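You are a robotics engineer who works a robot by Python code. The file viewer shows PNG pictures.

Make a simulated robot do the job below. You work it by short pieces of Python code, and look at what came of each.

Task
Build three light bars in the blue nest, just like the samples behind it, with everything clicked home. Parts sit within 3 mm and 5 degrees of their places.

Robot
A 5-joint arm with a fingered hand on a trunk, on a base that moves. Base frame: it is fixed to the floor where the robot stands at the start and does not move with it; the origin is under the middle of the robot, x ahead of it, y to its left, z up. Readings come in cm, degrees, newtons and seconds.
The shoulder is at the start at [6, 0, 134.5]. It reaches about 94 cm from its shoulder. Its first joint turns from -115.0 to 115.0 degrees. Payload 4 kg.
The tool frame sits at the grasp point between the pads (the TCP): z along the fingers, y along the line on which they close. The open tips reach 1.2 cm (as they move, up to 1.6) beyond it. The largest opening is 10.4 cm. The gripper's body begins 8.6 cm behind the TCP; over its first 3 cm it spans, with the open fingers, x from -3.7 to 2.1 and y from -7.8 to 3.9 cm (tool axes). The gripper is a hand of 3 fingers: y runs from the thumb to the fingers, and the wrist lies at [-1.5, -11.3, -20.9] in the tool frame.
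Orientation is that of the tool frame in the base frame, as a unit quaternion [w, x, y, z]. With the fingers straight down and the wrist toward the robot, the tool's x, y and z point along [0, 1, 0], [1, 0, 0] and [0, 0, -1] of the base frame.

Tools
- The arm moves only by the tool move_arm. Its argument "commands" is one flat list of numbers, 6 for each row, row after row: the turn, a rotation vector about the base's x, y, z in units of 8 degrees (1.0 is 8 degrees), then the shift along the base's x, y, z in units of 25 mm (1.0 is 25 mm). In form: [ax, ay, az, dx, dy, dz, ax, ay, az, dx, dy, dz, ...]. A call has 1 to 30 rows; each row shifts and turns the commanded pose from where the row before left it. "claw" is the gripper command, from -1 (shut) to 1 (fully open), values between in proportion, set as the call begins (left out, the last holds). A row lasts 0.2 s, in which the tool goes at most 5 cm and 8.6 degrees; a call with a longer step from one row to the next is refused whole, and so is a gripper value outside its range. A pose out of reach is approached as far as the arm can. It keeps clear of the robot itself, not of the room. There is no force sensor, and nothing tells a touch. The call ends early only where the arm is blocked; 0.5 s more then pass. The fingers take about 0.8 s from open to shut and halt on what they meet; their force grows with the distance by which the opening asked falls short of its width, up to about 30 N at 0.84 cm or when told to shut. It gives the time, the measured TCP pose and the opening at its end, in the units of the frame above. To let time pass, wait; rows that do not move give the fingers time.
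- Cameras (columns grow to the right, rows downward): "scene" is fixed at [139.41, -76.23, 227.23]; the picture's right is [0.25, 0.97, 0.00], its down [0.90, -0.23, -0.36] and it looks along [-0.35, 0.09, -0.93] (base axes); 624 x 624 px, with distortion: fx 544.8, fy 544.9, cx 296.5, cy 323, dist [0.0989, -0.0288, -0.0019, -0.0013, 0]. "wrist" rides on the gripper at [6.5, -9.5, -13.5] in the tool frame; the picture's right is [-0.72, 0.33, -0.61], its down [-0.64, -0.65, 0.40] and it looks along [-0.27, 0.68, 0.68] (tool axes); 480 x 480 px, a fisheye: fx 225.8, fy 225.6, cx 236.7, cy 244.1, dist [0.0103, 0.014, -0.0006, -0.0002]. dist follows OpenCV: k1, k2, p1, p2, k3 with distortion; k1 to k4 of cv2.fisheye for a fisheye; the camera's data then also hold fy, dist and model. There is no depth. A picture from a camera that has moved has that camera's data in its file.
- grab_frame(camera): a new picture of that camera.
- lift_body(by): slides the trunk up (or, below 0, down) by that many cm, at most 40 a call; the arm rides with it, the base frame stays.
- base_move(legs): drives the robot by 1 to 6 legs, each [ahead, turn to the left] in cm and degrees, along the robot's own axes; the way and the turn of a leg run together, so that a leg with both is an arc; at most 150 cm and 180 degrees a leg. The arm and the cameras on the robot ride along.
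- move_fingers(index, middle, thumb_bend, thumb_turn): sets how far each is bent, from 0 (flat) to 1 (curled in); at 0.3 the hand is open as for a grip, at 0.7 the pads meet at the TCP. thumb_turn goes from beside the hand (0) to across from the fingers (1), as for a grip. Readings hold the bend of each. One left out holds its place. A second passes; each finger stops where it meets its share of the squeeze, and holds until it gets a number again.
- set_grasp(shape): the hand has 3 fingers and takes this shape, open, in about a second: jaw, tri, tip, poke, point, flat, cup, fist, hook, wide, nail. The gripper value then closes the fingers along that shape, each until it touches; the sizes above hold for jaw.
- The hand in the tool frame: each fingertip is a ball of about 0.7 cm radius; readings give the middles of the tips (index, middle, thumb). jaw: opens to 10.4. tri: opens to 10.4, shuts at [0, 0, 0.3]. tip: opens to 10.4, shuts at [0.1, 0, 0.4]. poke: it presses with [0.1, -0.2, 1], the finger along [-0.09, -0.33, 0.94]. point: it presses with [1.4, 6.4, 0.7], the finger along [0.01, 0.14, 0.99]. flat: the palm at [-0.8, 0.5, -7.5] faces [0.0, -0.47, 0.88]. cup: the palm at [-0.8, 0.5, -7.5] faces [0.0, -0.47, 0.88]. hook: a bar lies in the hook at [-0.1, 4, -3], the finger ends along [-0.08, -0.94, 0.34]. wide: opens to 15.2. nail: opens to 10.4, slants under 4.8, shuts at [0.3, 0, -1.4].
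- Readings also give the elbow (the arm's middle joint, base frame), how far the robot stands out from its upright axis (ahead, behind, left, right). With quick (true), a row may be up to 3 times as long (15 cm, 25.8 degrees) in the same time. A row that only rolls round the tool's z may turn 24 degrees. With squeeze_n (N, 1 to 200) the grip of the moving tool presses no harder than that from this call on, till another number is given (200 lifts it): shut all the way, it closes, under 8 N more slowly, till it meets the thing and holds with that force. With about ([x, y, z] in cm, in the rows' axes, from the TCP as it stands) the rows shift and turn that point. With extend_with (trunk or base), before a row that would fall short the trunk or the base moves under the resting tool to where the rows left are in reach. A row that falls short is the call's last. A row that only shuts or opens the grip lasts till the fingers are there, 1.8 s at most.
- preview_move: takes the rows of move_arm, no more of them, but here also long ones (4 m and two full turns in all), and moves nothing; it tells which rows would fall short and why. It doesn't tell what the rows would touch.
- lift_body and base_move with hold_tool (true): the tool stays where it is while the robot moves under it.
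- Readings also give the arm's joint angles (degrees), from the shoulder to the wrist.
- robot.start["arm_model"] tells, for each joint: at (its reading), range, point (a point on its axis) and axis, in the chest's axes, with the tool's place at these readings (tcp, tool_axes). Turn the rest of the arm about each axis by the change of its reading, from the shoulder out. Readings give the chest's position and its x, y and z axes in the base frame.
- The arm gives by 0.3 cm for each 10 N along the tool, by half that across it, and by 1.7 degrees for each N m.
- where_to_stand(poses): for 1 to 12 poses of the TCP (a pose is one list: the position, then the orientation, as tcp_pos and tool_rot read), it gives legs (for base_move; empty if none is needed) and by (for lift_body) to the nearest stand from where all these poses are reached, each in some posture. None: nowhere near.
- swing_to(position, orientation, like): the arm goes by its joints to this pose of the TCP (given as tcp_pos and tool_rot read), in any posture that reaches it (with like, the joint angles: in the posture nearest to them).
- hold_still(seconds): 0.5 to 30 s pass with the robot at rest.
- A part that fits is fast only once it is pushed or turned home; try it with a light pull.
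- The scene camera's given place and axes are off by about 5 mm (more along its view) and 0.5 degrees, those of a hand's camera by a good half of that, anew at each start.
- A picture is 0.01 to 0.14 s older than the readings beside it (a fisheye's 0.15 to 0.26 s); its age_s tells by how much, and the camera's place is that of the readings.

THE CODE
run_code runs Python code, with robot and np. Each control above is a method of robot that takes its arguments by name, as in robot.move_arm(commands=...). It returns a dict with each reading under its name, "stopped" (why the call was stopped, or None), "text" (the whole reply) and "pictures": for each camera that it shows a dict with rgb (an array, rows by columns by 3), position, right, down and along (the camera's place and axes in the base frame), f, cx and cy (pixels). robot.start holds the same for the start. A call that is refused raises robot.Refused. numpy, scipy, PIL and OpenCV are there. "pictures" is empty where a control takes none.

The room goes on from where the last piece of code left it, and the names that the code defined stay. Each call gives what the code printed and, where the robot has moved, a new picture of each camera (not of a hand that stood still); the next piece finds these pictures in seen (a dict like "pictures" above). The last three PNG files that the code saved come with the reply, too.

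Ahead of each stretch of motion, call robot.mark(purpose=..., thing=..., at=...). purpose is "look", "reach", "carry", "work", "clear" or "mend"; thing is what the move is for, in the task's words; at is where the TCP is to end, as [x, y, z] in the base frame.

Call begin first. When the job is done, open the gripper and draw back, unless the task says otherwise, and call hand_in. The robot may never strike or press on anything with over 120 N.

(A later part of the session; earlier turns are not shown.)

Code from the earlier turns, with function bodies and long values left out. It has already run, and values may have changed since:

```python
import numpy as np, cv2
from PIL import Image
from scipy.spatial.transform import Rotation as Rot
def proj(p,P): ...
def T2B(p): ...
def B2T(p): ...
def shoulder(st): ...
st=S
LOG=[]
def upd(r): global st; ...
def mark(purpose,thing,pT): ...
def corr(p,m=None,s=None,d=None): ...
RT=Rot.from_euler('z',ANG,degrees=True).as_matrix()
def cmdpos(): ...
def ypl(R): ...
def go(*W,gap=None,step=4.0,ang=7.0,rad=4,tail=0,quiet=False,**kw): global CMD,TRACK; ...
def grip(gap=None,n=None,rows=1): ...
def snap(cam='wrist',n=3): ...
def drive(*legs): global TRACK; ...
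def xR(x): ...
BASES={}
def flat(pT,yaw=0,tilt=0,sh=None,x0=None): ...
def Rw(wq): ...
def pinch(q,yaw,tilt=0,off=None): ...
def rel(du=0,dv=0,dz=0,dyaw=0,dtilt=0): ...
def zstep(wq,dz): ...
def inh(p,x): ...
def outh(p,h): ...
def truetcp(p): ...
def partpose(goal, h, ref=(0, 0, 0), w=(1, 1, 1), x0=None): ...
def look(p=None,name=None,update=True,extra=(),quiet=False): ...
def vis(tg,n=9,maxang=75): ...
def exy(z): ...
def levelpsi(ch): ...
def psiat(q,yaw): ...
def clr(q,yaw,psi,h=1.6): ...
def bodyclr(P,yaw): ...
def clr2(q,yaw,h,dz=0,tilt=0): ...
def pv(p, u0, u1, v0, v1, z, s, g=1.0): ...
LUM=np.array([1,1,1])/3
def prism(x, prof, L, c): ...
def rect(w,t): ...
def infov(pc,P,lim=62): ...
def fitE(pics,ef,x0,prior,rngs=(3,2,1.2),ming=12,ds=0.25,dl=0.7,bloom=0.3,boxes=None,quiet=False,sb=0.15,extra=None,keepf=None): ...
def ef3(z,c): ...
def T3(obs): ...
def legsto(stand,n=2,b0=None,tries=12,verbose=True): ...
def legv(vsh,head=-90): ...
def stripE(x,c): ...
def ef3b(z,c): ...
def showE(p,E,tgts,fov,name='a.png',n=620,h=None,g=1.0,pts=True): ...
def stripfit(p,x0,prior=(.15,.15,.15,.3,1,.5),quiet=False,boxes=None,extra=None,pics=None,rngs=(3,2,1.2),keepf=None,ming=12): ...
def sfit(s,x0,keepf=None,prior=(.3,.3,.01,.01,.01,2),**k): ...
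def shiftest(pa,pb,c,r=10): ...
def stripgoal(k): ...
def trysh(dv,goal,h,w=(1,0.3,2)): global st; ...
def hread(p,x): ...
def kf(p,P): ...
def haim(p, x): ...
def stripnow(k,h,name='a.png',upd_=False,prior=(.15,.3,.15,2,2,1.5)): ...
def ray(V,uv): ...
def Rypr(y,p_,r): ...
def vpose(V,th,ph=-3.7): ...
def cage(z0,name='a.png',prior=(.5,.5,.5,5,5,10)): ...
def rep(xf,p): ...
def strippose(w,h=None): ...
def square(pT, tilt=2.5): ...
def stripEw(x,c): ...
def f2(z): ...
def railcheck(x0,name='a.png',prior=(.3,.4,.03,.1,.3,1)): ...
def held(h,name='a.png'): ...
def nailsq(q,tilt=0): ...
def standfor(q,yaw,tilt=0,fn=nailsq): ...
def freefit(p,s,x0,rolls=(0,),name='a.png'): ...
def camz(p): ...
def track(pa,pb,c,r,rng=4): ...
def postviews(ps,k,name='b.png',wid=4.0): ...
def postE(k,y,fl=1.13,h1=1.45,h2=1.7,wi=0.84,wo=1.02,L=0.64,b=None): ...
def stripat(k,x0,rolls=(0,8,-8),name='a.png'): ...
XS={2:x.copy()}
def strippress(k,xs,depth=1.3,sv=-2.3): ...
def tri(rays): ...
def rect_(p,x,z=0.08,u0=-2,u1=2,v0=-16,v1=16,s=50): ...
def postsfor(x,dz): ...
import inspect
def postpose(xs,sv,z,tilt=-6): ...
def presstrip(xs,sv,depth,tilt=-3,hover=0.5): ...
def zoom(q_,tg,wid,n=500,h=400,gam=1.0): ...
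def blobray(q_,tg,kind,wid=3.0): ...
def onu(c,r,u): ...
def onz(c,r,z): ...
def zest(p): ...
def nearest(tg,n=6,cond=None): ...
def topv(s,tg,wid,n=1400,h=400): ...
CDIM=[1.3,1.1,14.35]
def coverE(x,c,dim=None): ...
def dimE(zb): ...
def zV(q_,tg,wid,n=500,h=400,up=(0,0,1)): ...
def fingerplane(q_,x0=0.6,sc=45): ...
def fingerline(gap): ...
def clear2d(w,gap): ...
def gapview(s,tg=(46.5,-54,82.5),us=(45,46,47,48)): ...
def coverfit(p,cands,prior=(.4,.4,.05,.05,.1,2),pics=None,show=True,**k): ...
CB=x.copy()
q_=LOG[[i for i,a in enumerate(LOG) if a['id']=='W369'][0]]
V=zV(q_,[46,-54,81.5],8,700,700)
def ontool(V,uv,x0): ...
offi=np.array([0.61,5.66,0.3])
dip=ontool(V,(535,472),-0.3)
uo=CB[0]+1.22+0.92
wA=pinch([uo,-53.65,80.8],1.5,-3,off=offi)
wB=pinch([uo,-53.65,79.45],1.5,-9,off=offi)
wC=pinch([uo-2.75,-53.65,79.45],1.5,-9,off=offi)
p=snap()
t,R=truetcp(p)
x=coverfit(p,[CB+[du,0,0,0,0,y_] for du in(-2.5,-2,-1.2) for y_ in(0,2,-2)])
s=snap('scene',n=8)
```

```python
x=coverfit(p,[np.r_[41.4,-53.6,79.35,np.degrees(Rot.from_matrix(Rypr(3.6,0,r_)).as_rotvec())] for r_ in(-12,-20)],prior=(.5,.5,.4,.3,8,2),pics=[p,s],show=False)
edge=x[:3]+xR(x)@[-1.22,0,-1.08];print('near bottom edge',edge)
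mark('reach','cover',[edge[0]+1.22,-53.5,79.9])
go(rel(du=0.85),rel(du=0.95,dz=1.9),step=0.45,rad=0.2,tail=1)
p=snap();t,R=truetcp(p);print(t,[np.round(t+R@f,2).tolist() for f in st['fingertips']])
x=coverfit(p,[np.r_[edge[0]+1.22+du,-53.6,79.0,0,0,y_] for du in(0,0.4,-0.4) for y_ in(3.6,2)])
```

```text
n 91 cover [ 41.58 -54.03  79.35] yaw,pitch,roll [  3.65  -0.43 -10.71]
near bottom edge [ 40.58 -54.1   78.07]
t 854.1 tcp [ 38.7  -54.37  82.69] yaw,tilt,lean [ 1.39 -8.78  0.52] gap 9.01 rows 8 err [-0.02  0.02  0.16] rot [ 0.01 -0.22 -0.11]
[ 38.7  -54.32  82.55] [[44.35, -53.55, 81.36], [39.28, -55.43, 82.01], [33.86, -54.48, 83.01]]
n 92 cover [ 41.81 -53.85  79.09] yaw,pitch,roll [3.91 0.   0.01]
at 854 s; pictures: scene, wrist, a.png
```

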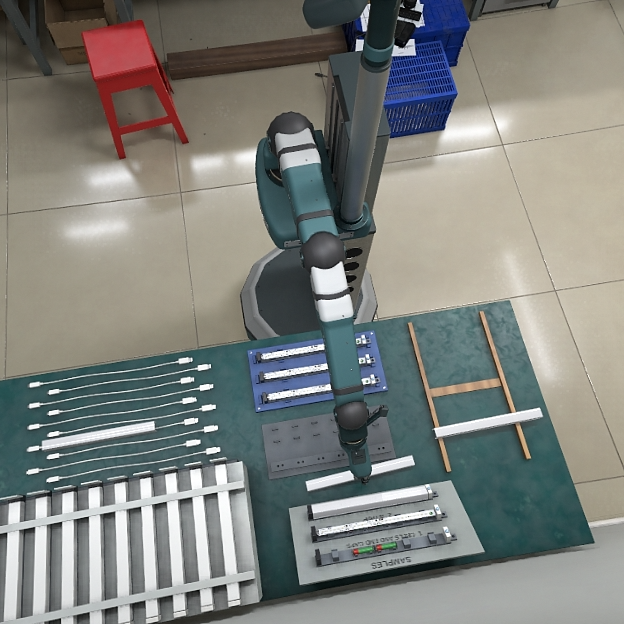

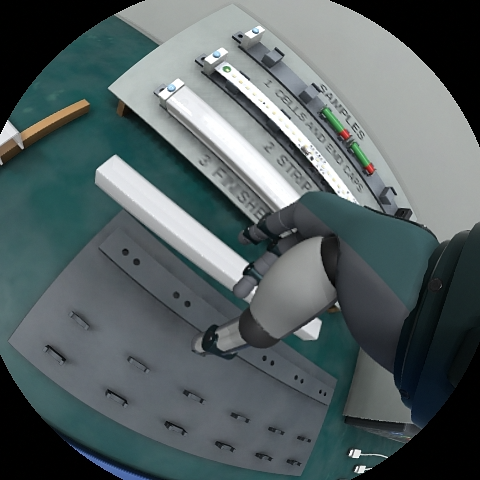

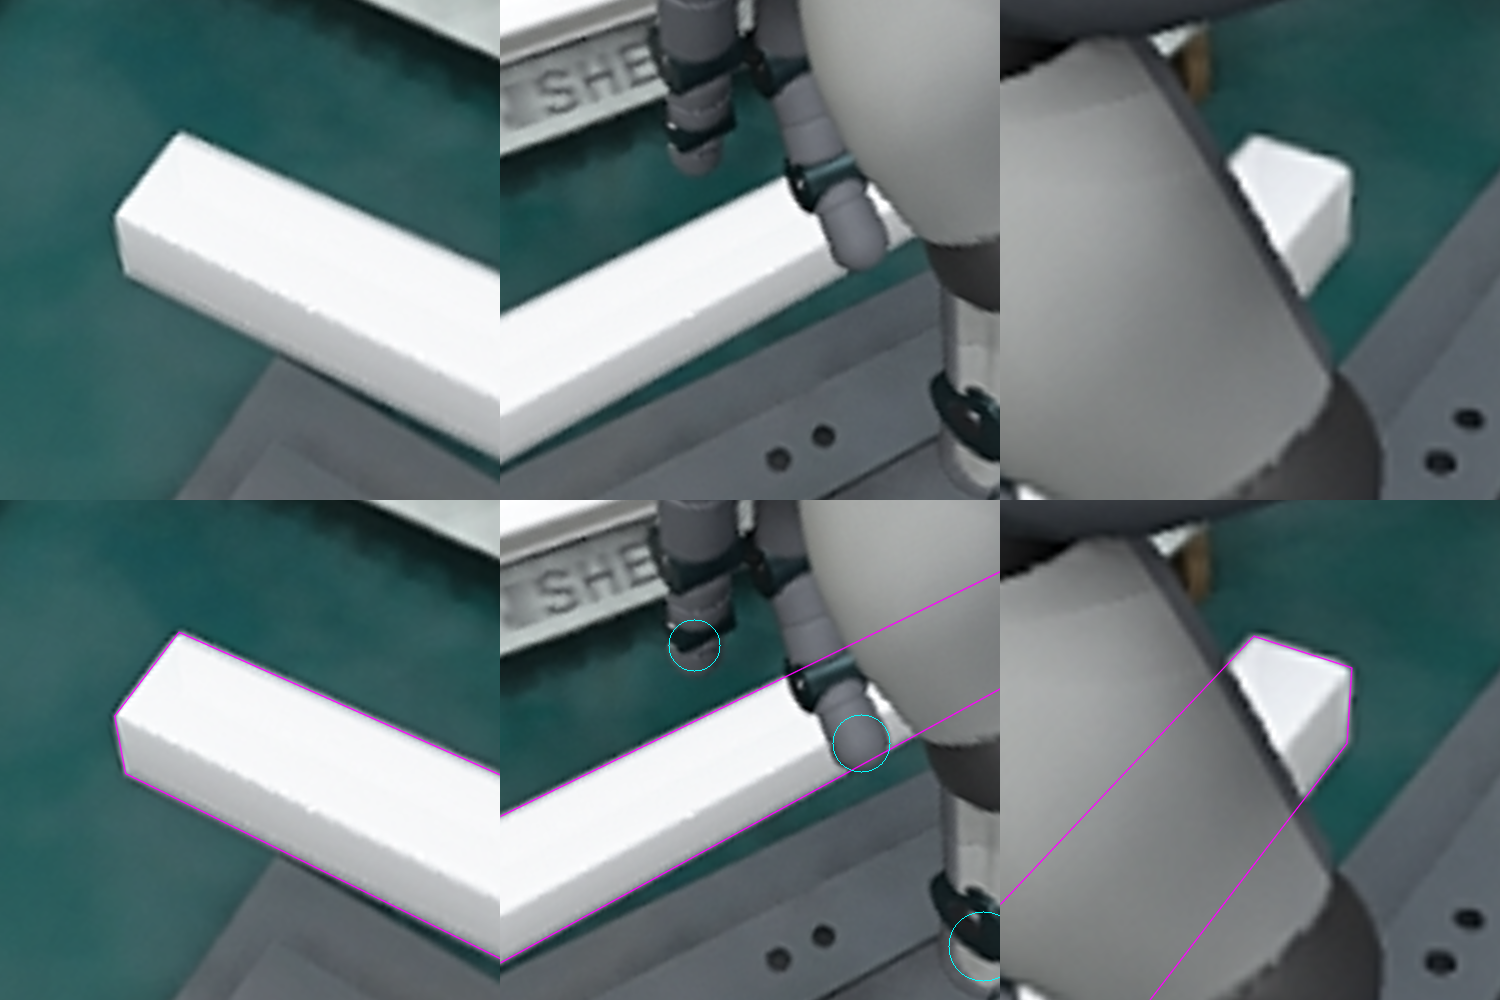

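```python
CB=x.copy()
wg=flat([CB[0]-0.02,CB[1]+0.15,79.9],CB[5],4.0);print(wg,ypl(RT@Rw(wg)))
w0=zstep(wg,1.55);w0[0]-=0.25
go(w0,gap=3.2,squeeze_n=15,step=0.7,ang=3,tail=2)
p=snap();s=snap('scene',n=12);t,R=truetcp(p);print(t,[np.round(t+R@f,2).tolist() for f in st['fingertips']])
x=coverfit(p,[CB])
Image.fromarray(gapview(s,(45.5,-54,84.3),(43,44,45,46,47,48))).save('b.png')
```

```text
[np.float64(41.791094657015854), np.float64(-53.697600021806636), 79.9, np.float64(41.00764517450312), np.float64(1.2267259468143945)] [ 3.91  4.   -0.81]
t 855.9 tcp [ 41.53 -53.88  81.34] yaw,tilt,lean [ 3.82  3.9  -0.93] gap 3.03 rows 8 err [-0.01 -0.18 -0.11] rot [-0.13  0.09 -0.1 ]
[ 41.48 -53.62  81.53] [[43.75, -52.92, 81.19], [43.9, -54.53, 81.28], [39.2, -53.82, 81.06]]
n 100 cover [ 41.78 -53.81  79.12] yaw,pitch,roll [3.88 0.01 0.02]
at 856 s; pictures: scene, wrist, a.png, b.png
```

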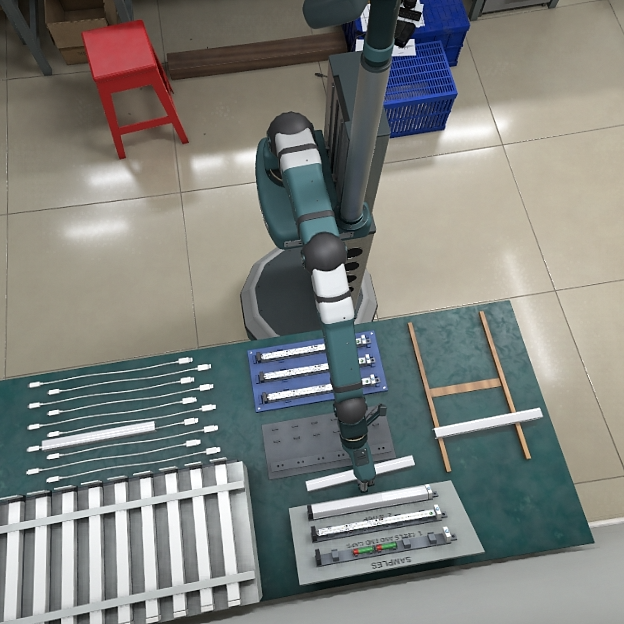

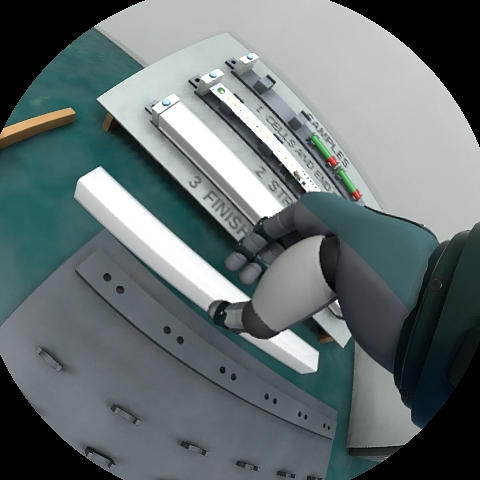

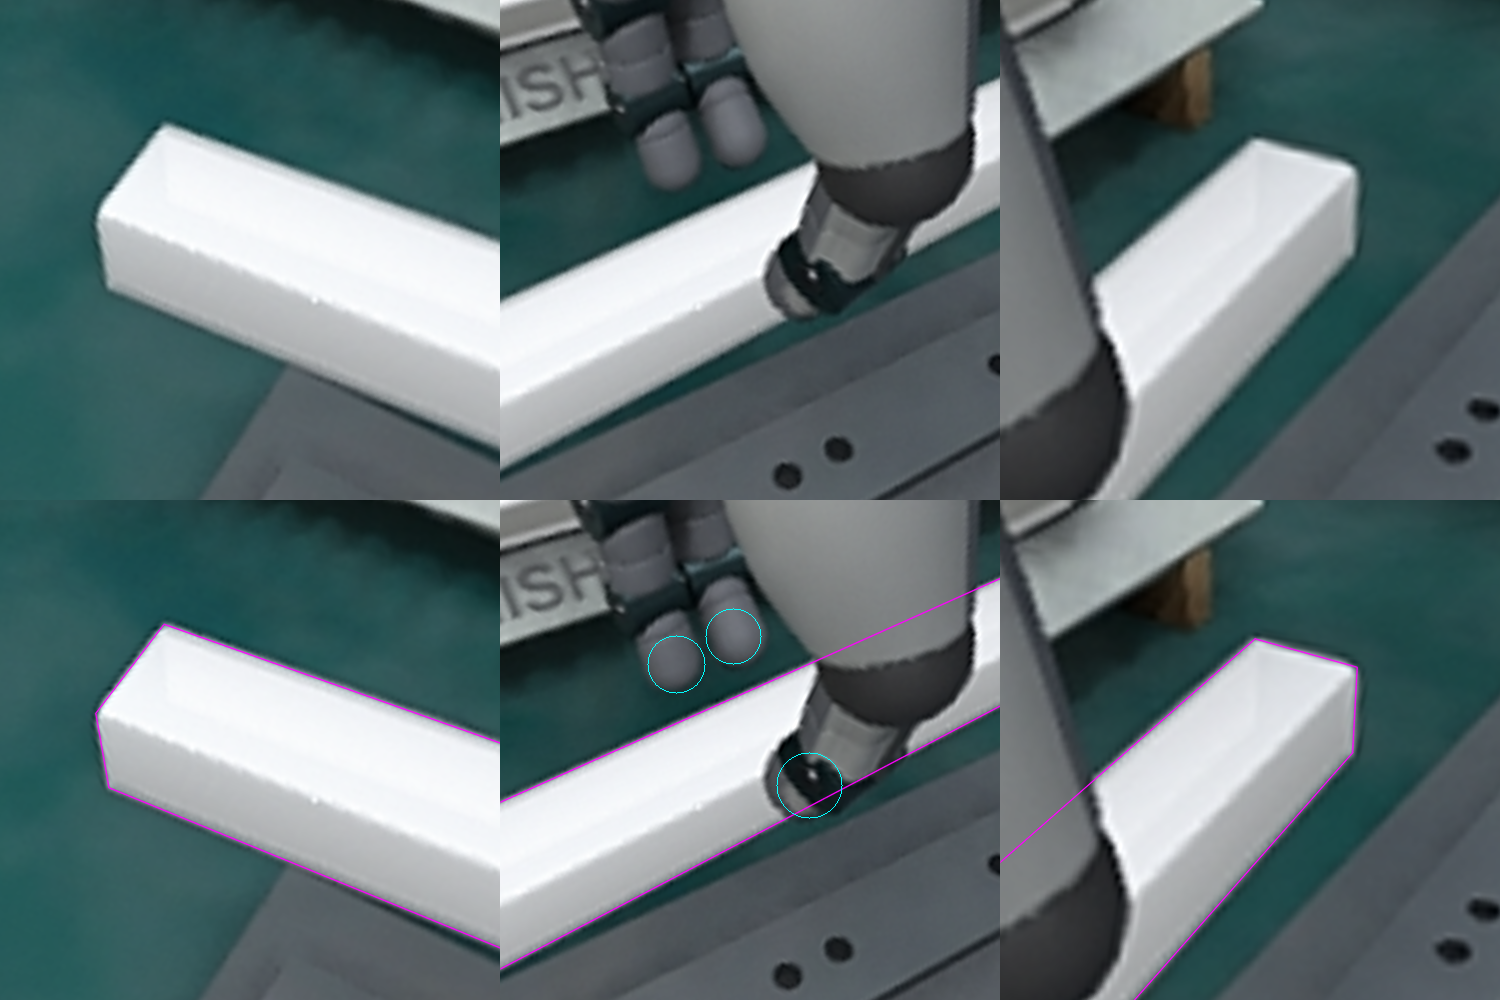

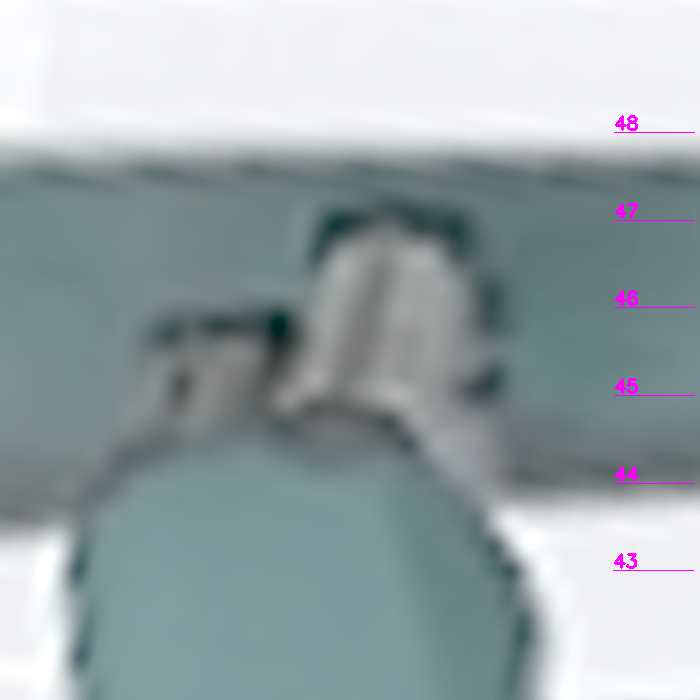

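```python
go(rel(du=0.2,dv=-0.05,dz=-0.4,dtilt=-0.8),rel(du=0.2,dv=-0.05,dz=-1.52,dtilt=-0.8),step=0.6,rad=0.2,tail=1)
grip(n=18,rows=5)
p=snap();t,R=truetcp(p);print(t,[np.round(t+R@f,2).tolist() for f in st['fingertips']])
x=coverfit(p,[CB],prior=(.4,.4,.05,.3,2,2));hc=inh(p,x);print(hc[0])
```

```text
t 857.2 tcp [ 41.86 -53.81  80.  ] yaw,tilt,lean [ 3.81  3.49 -0.69] gap 3.04 rows 5 err [ 0.1  -0.07  0.08] rot [ 0.15 -0.28 -0.09]
t 859.0 tcp [ 41.92 -53.83  79.86] [ 3.73  3.49 -0.69] gap 2.1 bend [0.63, 0.63, 0.61, 1.0] tips [[0.66, 1.6, 0.39], [-1.19, 1.68, 0.25], [0.08, -1.88, 0.28]]
[ 41.95 -53.86  79.91] [[43.53, -53.1, 79.6], [43.72, -54.94, 79.77], [40.09, -53.91, 79.51]]
n 102 cover [ 41.86 -53.99  79.05] yaw,pitch,roll [ 3.9  -0.06 -0.98]
[-0.11 -0.15  0.85]
at 859 s; pictures: scene, wrist, a.png
```

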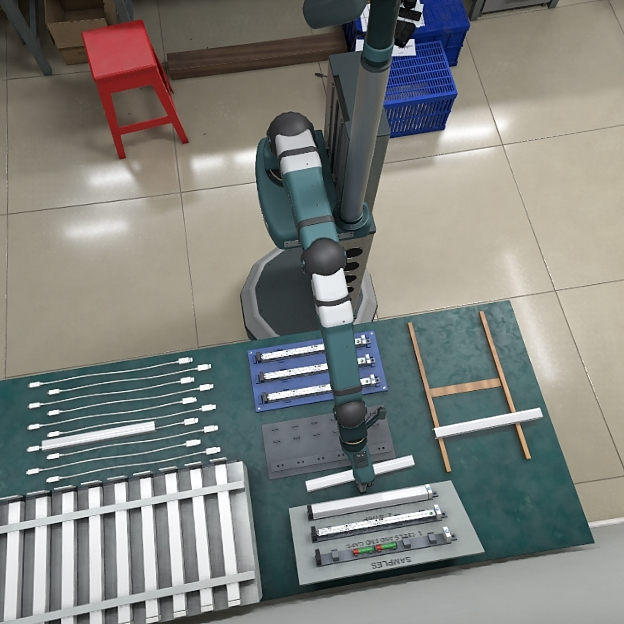

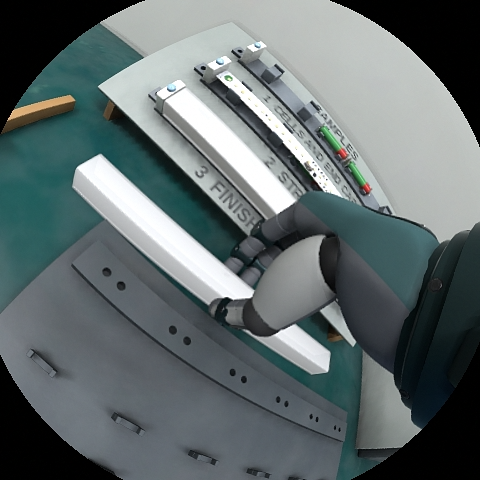

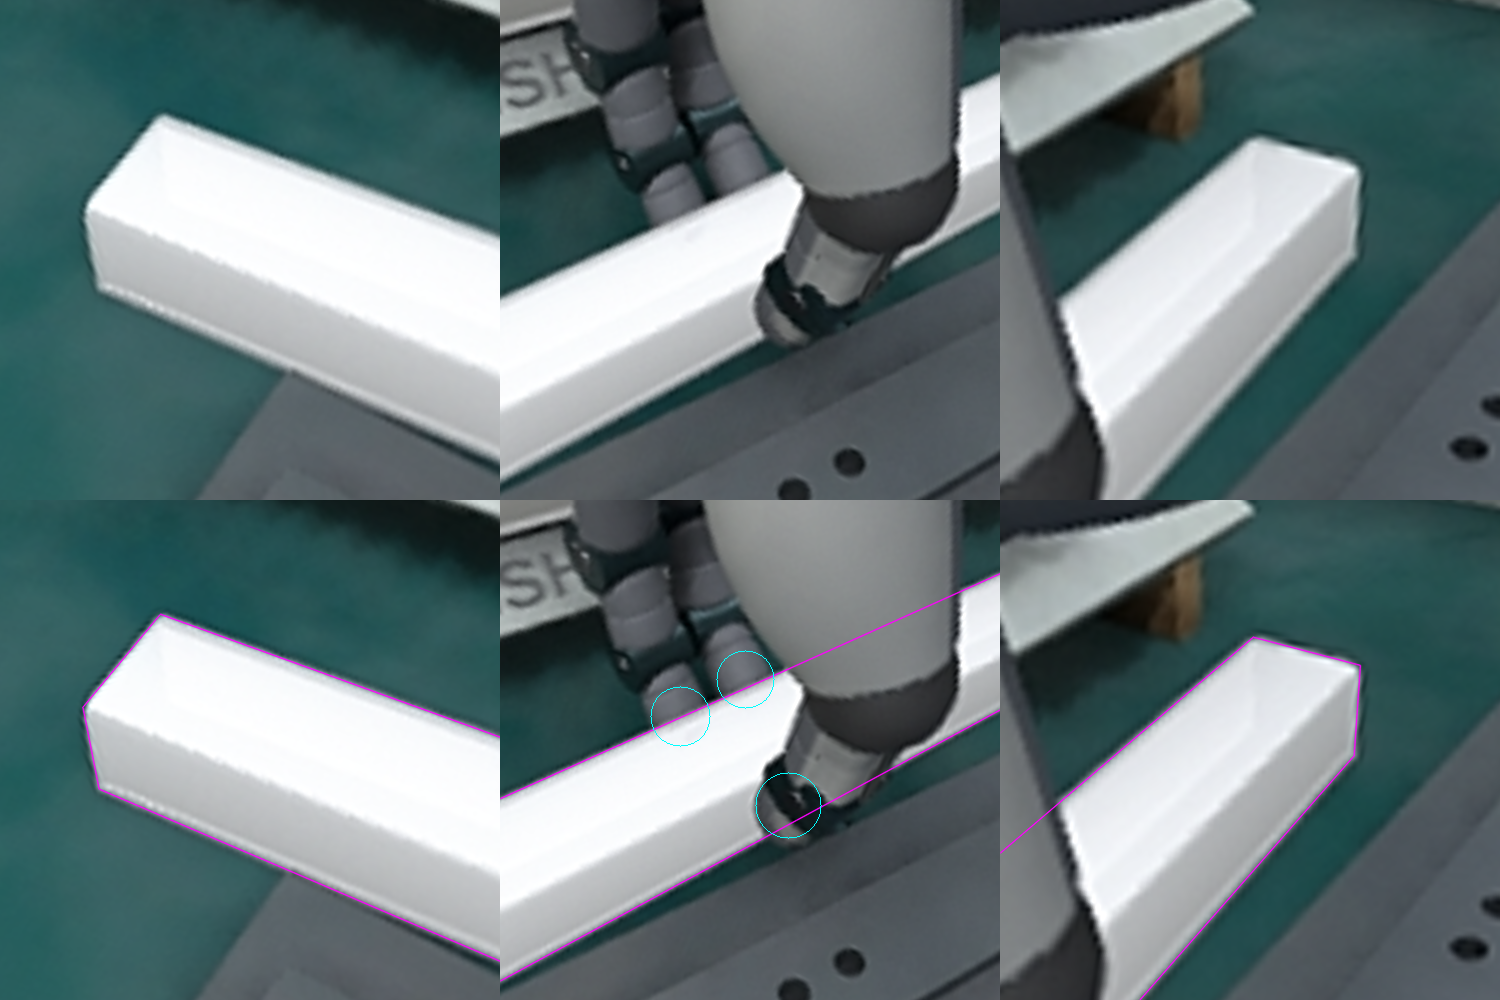

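```python
mark('carry','cover',[BASES[2][0],-60.4,81.5])
w1=flat([27,-56,84.8],1.0,3)
go(rel(du=-0.25,dz=1.4),rel(du=-2.5,dz=3.5),w1,step=2.2,rad=1.0,tail=3)
p=snap();s=snap('scene',n=8)
x=coverfit(p,[outh(p,hc)],prior=(.3,.3,.3,3,4,3));H=inh(p,x);print('wrist only',H[0],Rot.from_matrix(H[1]).as_rotvec(degrees=True),fitE.sd,st['finger_gap'])
x2=coverfit(p,[x],prior=(.3,.3,.3,3,4,3),pics=[p,s],keepf=kf,show=False);print('both',inh(p,x2)[0],fitE.bloom)
PC=[(p,s)]
```

```text
t 861.5 tcp [ 26.96 -55.89  84.71] yaw,tilt,lean [1.03 2.83 0.35] gap 2.1 rows 12 err [-0.04  0.11 -0.09] rot [0.02 0.18 0.03]
n 102 cover [ 26.79 -55.95  83.88] yaw,pitch,roll [1.83 1.55 0.04]
wrist only [-0.15 -0.17  0.84] [-126.08 -124.45   -1.81] [0.02 0.04 0.02 0.17 0.74 0.12] 2.1
n 102 cover [ 26.8  -56.01  83.9 ] yaw,pitch,roll [1.87 1.62 8.19]
both [-0.21 -0.16  0.82] [ 0.06 -0.09]
at 862 s; pictures: scene, wrist, a.png
```

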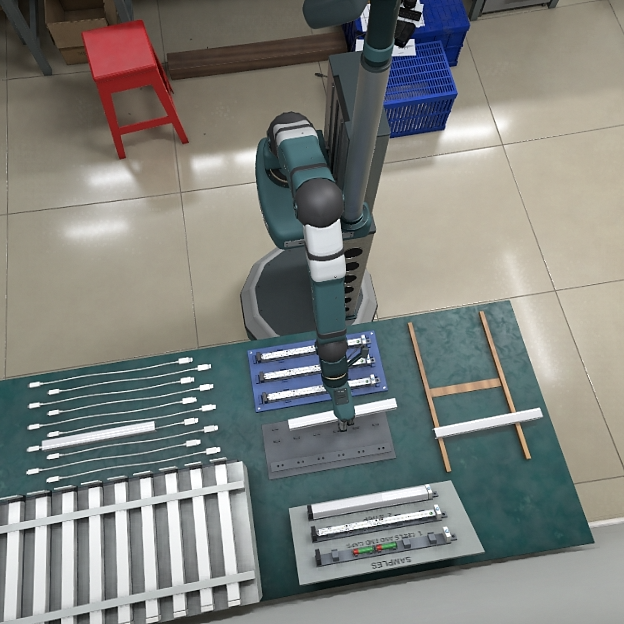

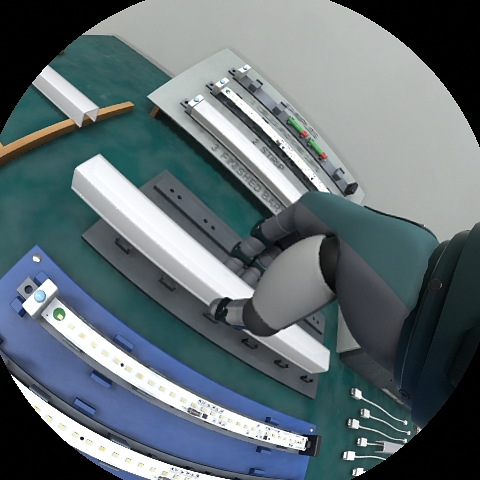

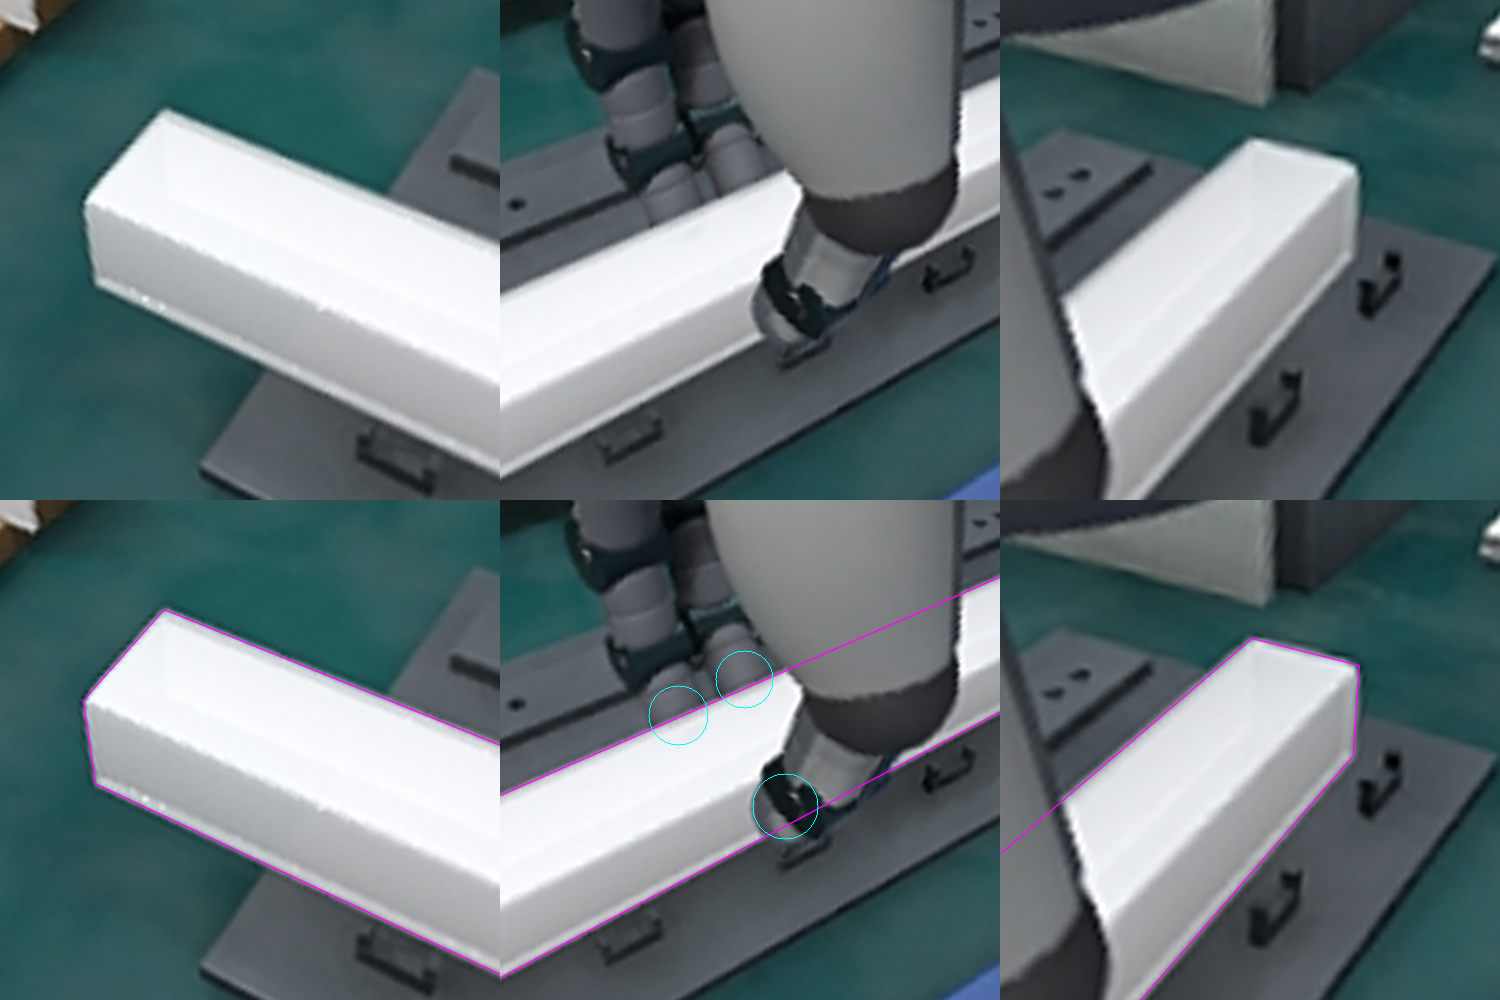

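```python
def coverE2(x,c,dim=None):
    w,hh,L=CDIM if dim is None else dim;E=coverE(x,c,dim);R=xR(x);cl=R.T@(c-x[:3])
    if cl[0]<-w-2: E=E+[(x[:3]+R@[-w,-L,hh],x[:3]+R@[-w,L,hh],R@[-1,0,-1],LUM,True,'ridge')]
    return E
GP={q_['id']:q_ for q_ in LOG}
for q_ in (PC[0][0],GP['W365'],GP['W369']):
    x0=outh(q_,H) if q_ is PC[0][0] else np.array([44.5,-53.75,79.0,0,0,-0.1])
    z=fitE([q_],lambda z,c:coverE2(z[:6],c,[z[6],z[7],CDIM[2]]),np.r_[x0,CDIM[:2]],(.3,.3,.3,3,(3 if q_ is PC[0][0] else 0.1),3,.2,.2),rngs=(3,2,1.2),bloom=0.08,sb=0.05,ming=8)
s=PC[0][1]
z=fitE([GP['S364']],lambda z,c:coverE(np.r_[z[0],z[1],79.08,0,0,z[2]],c,[z[3],1.08,z[4]]),[44.65,-53.85,-0.15,1.22,14.38],(1,1,1,.3,.3),rngs=(3,2,1.2),bloom=0.15,sb=0.01,ming=15,ds=0.1)
def covergoal(k,pitch=0,dz=0,dv=0,b=None):
    b=BASES[k] if b is None else b
    return np.r_[b[0],b[1]+dv,79.43+CDIM[1]+dz,np.degrees(Rot.from_matrix(Rypr(b[5],pitch,0)).as_rotvec())]
sv=B2T(shoulder(st))[1]
for vs in(-67,-66,-65,-64,-63,-62,-61,-60): 
    q_,e=trysh(vs-sv,covergoal(2,1.8,2.5),H,w=(0.3,0.3,2));print(vs,np.round(q_,2),e)
```

```text
fit [ 26.79 -55.95  83.87   1.52   0.02   1.8    1.22   1.09] 
 sd [0.02 0.05 0.03 0.23 0.4  0.16 0.01 0.01] bloom [0.08] n [134] mad 0.05
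fit [ 44.45 -53.85  78.98   0.16  -0.02  -0.07   1.22   1.06] 
 sd [0.04 0.06 0.04 0.33 0.1  0.31 0.01 0.01] bloom [0.1] n [129] mad 0.06
fit [ 44.53 -53.74  78.95  -0.07  -0.02  -0.11   1.23   1.07] 
 sd [0.04 0.07 0.04 0.37 0.1  0.33 0.01 0.01] bloom [0.09] n [123] mad 0.05
fit [ 44.66 -53.88  -0.25   1.14  14.31] 
 sd [0.01 0.02 0.06 0.01 0.02] bloom [0.15] n [149] mad 0.05
-67 [ 18.54 -52.53  83.87  39.55  -7.23] [3.96 0.44 0.07]
-66 [ 18.54 -53.52  83.87  39.65  -5.99] [3.18 0.29 0.06]
-65 [ 18.54 -54.51  83.87  39.72  -4.73] [2.39 0.16 0.04]
-64 [ 18.54 -55.5   83.87  39.78  -3.48] [1.59 0.07 0.03]
-63 [ 18.54 -56.49  83.86  39.81  -2.22] [0.78 0.02 0.01]
-62 [ 18.54 -57.47  83.86  39.82  -0.96] [-0.03  0.   -0.  ]
-61 [ 18.54 -58.46  83.86  39.81   0.3 ] [-0.83  0.02 -0.01]
-60 [ 18.54 -59.45  83.86  39.78   1.56] [-1.64  0.07 -0.03]
at 862 s; pictures: none, as the robot has not moved
```

```python
drive(legv(-62.1));upd(robot.hold_still(seconds=0.5));print(B2T(shoulder(st)))
k=2
w=partpose(covergoal(k,1.8,3.1,0.3),H,w=(0.3,0.3,2));print(w,partpose.err)
go(zstep(w,0.5),w,step=2,rad=0.5,tail=3)
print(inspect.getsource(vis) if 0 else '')
def covernow(k,H,name='a.png',prior=(.1,.15,.1,1,1.5,1)):
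    p=snap();look(p,update=False);x0=outh(p,H);b=p['bases'][k]
    x=fitE([p],coverE2,x0,prior,rngs=(3,2,1.2),bloom=0.08,sb=0.04,ming=10,quiet=True);R_=xR(x);Rb=xR(b);h=inh(p,x)
    print('n',len(p['pts']),'yaw,pitch,roll',Rot.from_matrix(Rb.T@R_).as_euler('ZXY',degrees=True),'in hand',h[0],'turned in hand',(Rot.from_matrix(h[1]@H[1].T).as_rotvec(degrees=True)),'gap',st['finger_gap'])
    for nm,y in(('black end',-CDIM[2]),('post',-11.05),('post',5.57),('post',11.58),('white end',CDIM[2])):
        a=Rb.T@(x[:3]+R_@[0,y,-CDIM[1]]-b[:3]);print('  %9s u %+.2f v %+.2f bottom %.2f'%(nm,a[0],a[1],a[2]+b[2]))
    showE(p,coverE2(x,B2T(corr(p)['position'])),[b[:3]+[0,12.5,2],b[:3]+[0,3,1.5],b[:3]+[0,-12.5,2]],[27,30,20],n=500,name=name)
    return p,x,h
p,x,h=covernow(k,H)
```

```text
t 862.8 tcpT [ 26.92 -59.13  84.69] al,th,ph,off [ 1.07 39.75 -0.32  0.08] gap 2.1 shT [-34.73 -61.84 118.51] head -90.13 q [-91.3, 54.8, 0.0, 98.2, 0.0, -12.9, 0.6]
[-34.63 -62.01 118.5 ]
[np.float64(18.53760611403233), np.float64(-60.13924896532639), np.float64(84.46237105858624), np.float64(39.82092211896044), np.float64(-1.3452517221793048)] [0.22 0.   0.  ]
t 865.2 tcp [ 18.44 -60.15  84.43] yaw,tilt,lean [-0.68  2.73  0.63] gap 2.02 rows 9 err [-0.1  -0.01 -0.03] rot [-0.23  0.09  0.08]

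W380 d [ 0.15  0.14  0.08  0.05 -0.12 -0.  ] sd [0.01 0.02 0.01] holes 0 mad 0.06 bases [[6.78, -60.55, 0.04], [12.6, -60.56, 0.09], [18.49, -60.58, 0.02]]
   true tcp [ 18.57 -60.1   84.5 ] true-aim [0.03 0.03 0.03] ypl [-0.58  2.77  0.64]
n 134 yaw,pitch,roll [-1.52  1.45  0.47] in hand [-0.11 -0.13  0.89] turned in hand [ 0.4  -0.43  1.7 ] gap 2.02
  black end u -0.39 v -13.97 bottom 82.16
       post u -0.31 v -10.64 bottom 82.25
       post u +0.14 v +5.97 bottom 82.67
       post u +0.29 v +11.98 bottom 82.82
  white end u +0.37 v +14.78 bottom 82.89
at 865 s; pictures: scene, wrist, a.png
```

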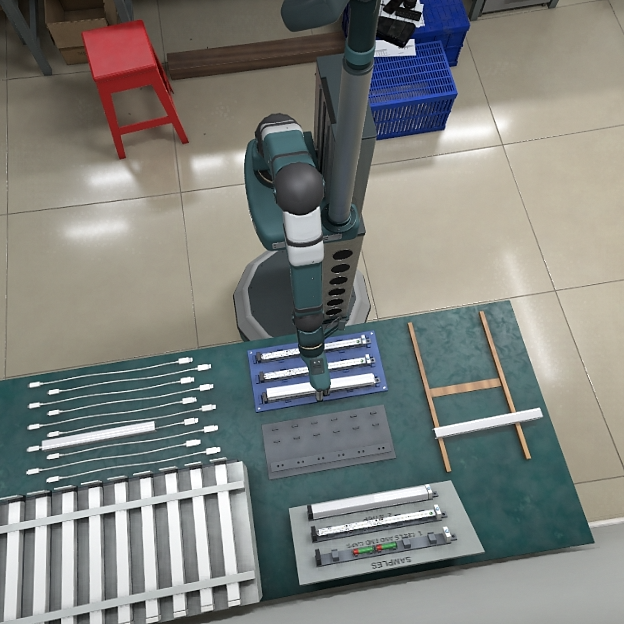

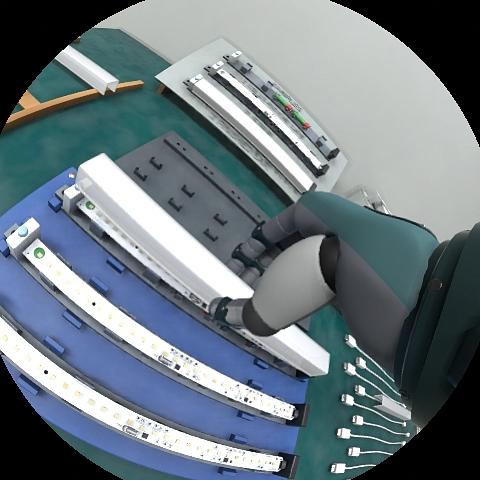

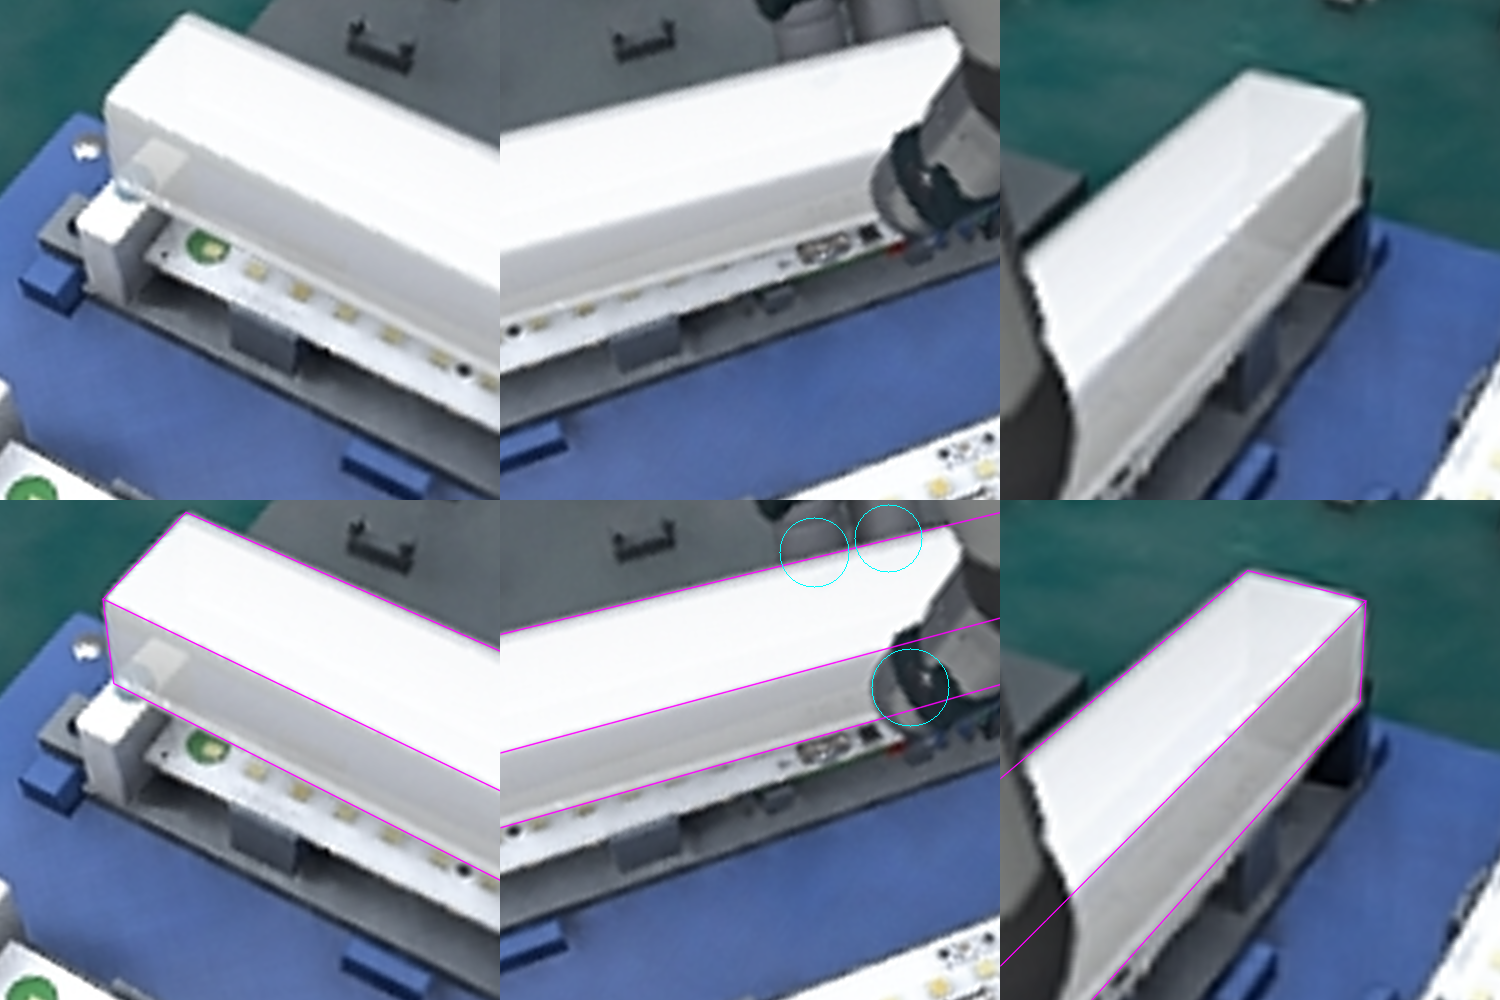

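```python
def coverE3(x,c):
    if c[2]<150: return coverE2(x,c)
    w,hh,L=CDIM;R=xR(x);V=lambda a,b:x[:3]+R@[a,b,hh]
    return [(V(-w,-L),V(-w,L),R@[-1,0,0],LUM,True,'near'),(V(w,-L),V(w,L),R@[1,0,0],LUM,True,'far')]
def scenebias(s,ks):
    return [np.round((sfit(s,XS[j],keepf=kf,prior=(.3,.01,.01,.01,.01,1),quiet=True)-XS[j])[[0,5]],2).tolist() for j in ks]
s=snap('scene',n=10);print('strips by scene - wrist',scenebias(s,(0,1)))
xs_=fitE([s],coverE3,x,(.3,.01,.01,.01,.01,1),rngs=(2,1.5,1.2),bloom=0.1,sb=0.3,ming=10,dl=0.4,keepf=kf);print(xs_-x)
xj=fitE([p,s],coverE3,x,(.3,.3,.3,2,2,2),rngs=(2,1.5,1.2),bloom=0.08,sb=0.1,ming=10,dl=0.5,keepf=kf);print(xj-x)
V=zV(s,x[:3]+[0,0,1],36,1400,500,(1,0,0));o=V['rgb'].copy()
for e in coverE3(xs_,[0,0,200]): cv2.polylines(o,[np.round(proj(V,T2B(np.linspace(e[0],e[1],20)))*16).astype(np.int32)],False,(255,0,255),1,cv2.LINE_AA,4)
Image.fromarray(np.vstack([V['rgb'],o])).save('b.png')
```

```text
strips by scene - wrist [[0.0, -0.05], [0.01, -0.05]]
fit [ 18.57 -60.2   83.61   1.46   0.45  -1.45] 
 sd [0.01 0.01 0.01 0.01 0.01 0.07] bloom [-0.05] n [99] mad 0.06
[ 0.08 -0.   -0.    0.   -0.    0.05]
fit [ 18.53 -60.17  83.56   1.35   0.69  -1.57] 
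 sd [0.01 0.02 0.01 0.07 0.2  0.05] bloom [ 0.17 -0.03] n [174, 79] mad 0.12
[ 0.04  0.03 -0.05 -0.11  0.24 -0.07]
at 865 s; pictures: b.png
```

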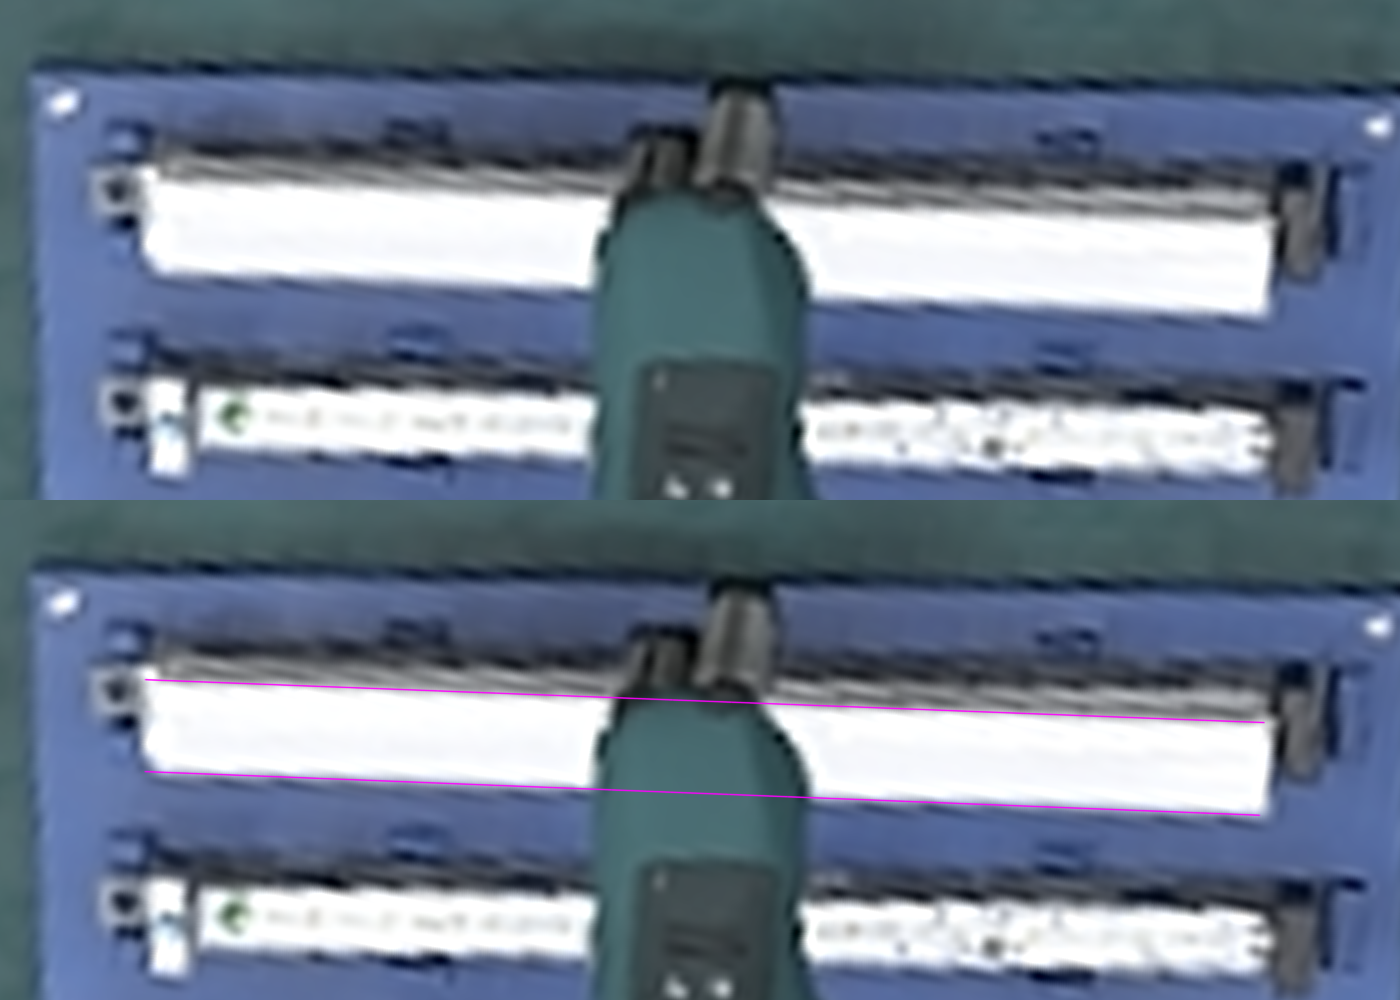

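```python
def covernow(k,H,name='a.png',prior=(.15,.2,.15,1.5,1.5,2),cands=None):
    p=snap();look(p,update=False,quiet=True);s=snap('scene',n=8);x0=outh(p,H);b=p['bases'][k];best=None
    for c_ in [x0]+(cands or []):
        xx=fitE([p],coverE2,c_,prior,rngs=(4,3,2,1.2),bloom=0.08,sb=0.04,ming=10,quiet=True)
        if best is None or len(p['pts'])>best[0]: best=(len(p['pts']),xx)
    xw=best[1]
    x=fitE([p,s],coverE3,xw,(.3,.3,.3,2,2,2),rngs=(1.5,1.2),bloom=0.08,sb=0.04,ming=10,dl=0.6,keepf=kf,quiet=True);R_=xR(x);Rb=xR(b);h=inh(p,x)
    print('n',len(p['pts']),len(s['pts']),'base',b[[0,1,5]],'yaw,pitch,roll',Rot.from_matrix(Rb.T@R_).as_euler('ZXY',degrees=True),'joint-wrist',x-xw,'\n in hand',h[0],'turned in hand',(Rot.from_matrix(h[1]@H[1].T).as_rotvec(degrees=True)),'gap',st['finger_gap'],'true-aim',truetcp(p)[0]-B2T(cmdpos()))
    for nm,y in(('black end',-CDIM[2]),('post',-11.05),('post',5.57),('post',11.58),('white end',CDIM[2])):
        a=Rb.T@(x[:3]+R_@[0,y,-CDIM[1]]-b[:3]);print('  %9s u %+.2f v %+.2f bottom %.2f'%(nm,a[0],a[1],a[2]+b[2]))
    showE(p,coverE2(x,B2T(corr(p)['position'])),[b[:3]+[0,13,1.8],b[:3]+[0,3,1.5],b[:3]+[0,-13,1.8]],[22,30,16],n=500,name=name)
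    covernow.s=s;covernow.e=np.r_[Rb.T@(x[:3]+R_@[0,0,-CDIM[1]]-b[:3]),Rot.from_matrix(Rb.T@R_).as_euler('ZXY',degrees=True)]
    return p,x,h
H=inh(p,xj)
go(rel(du=-0.04,dv=-0.4,dz=-0.45,dyaw=1.55),step=0.3,ang=1,tail=3)
p,x,H=covernow(k,H)
```

```text
t 866.7 tcp [ 18.43 -60.49  83.93] yaw,tilt,lean [ 0.57  2.78 -0.7 ] gap 1.99 rows 7 err [-0.08  0.05 -0.09] rot [-0.09  0.03 -0.22]
n 145 64 base [ 18.48 -60.58   0.03] yaw,pitch,roll [ 0.17  0.52 -0.18] joint-wrist [-0.01 -0.08  0.02  0.42  0.08  0.34] 
 in hand [-0.18 -0.11  0.9 ] turned in hand [-0.79  0.4  -0.58] gap 1.99 true-aim [-0.   -0.01  0.03]
  black end u -0.01 v -14.53 bottom 81.94
       post u -0.02 v -11.20 bottom 81.97
       post u -0.07 v +5.42 bottom 82.12
       post u -0.09 v +11.43 bottom 82.18
  white end u -0.09 v +14.23 bottom 82.20
at 867 s; pictures: scene, wrist, a.png
```

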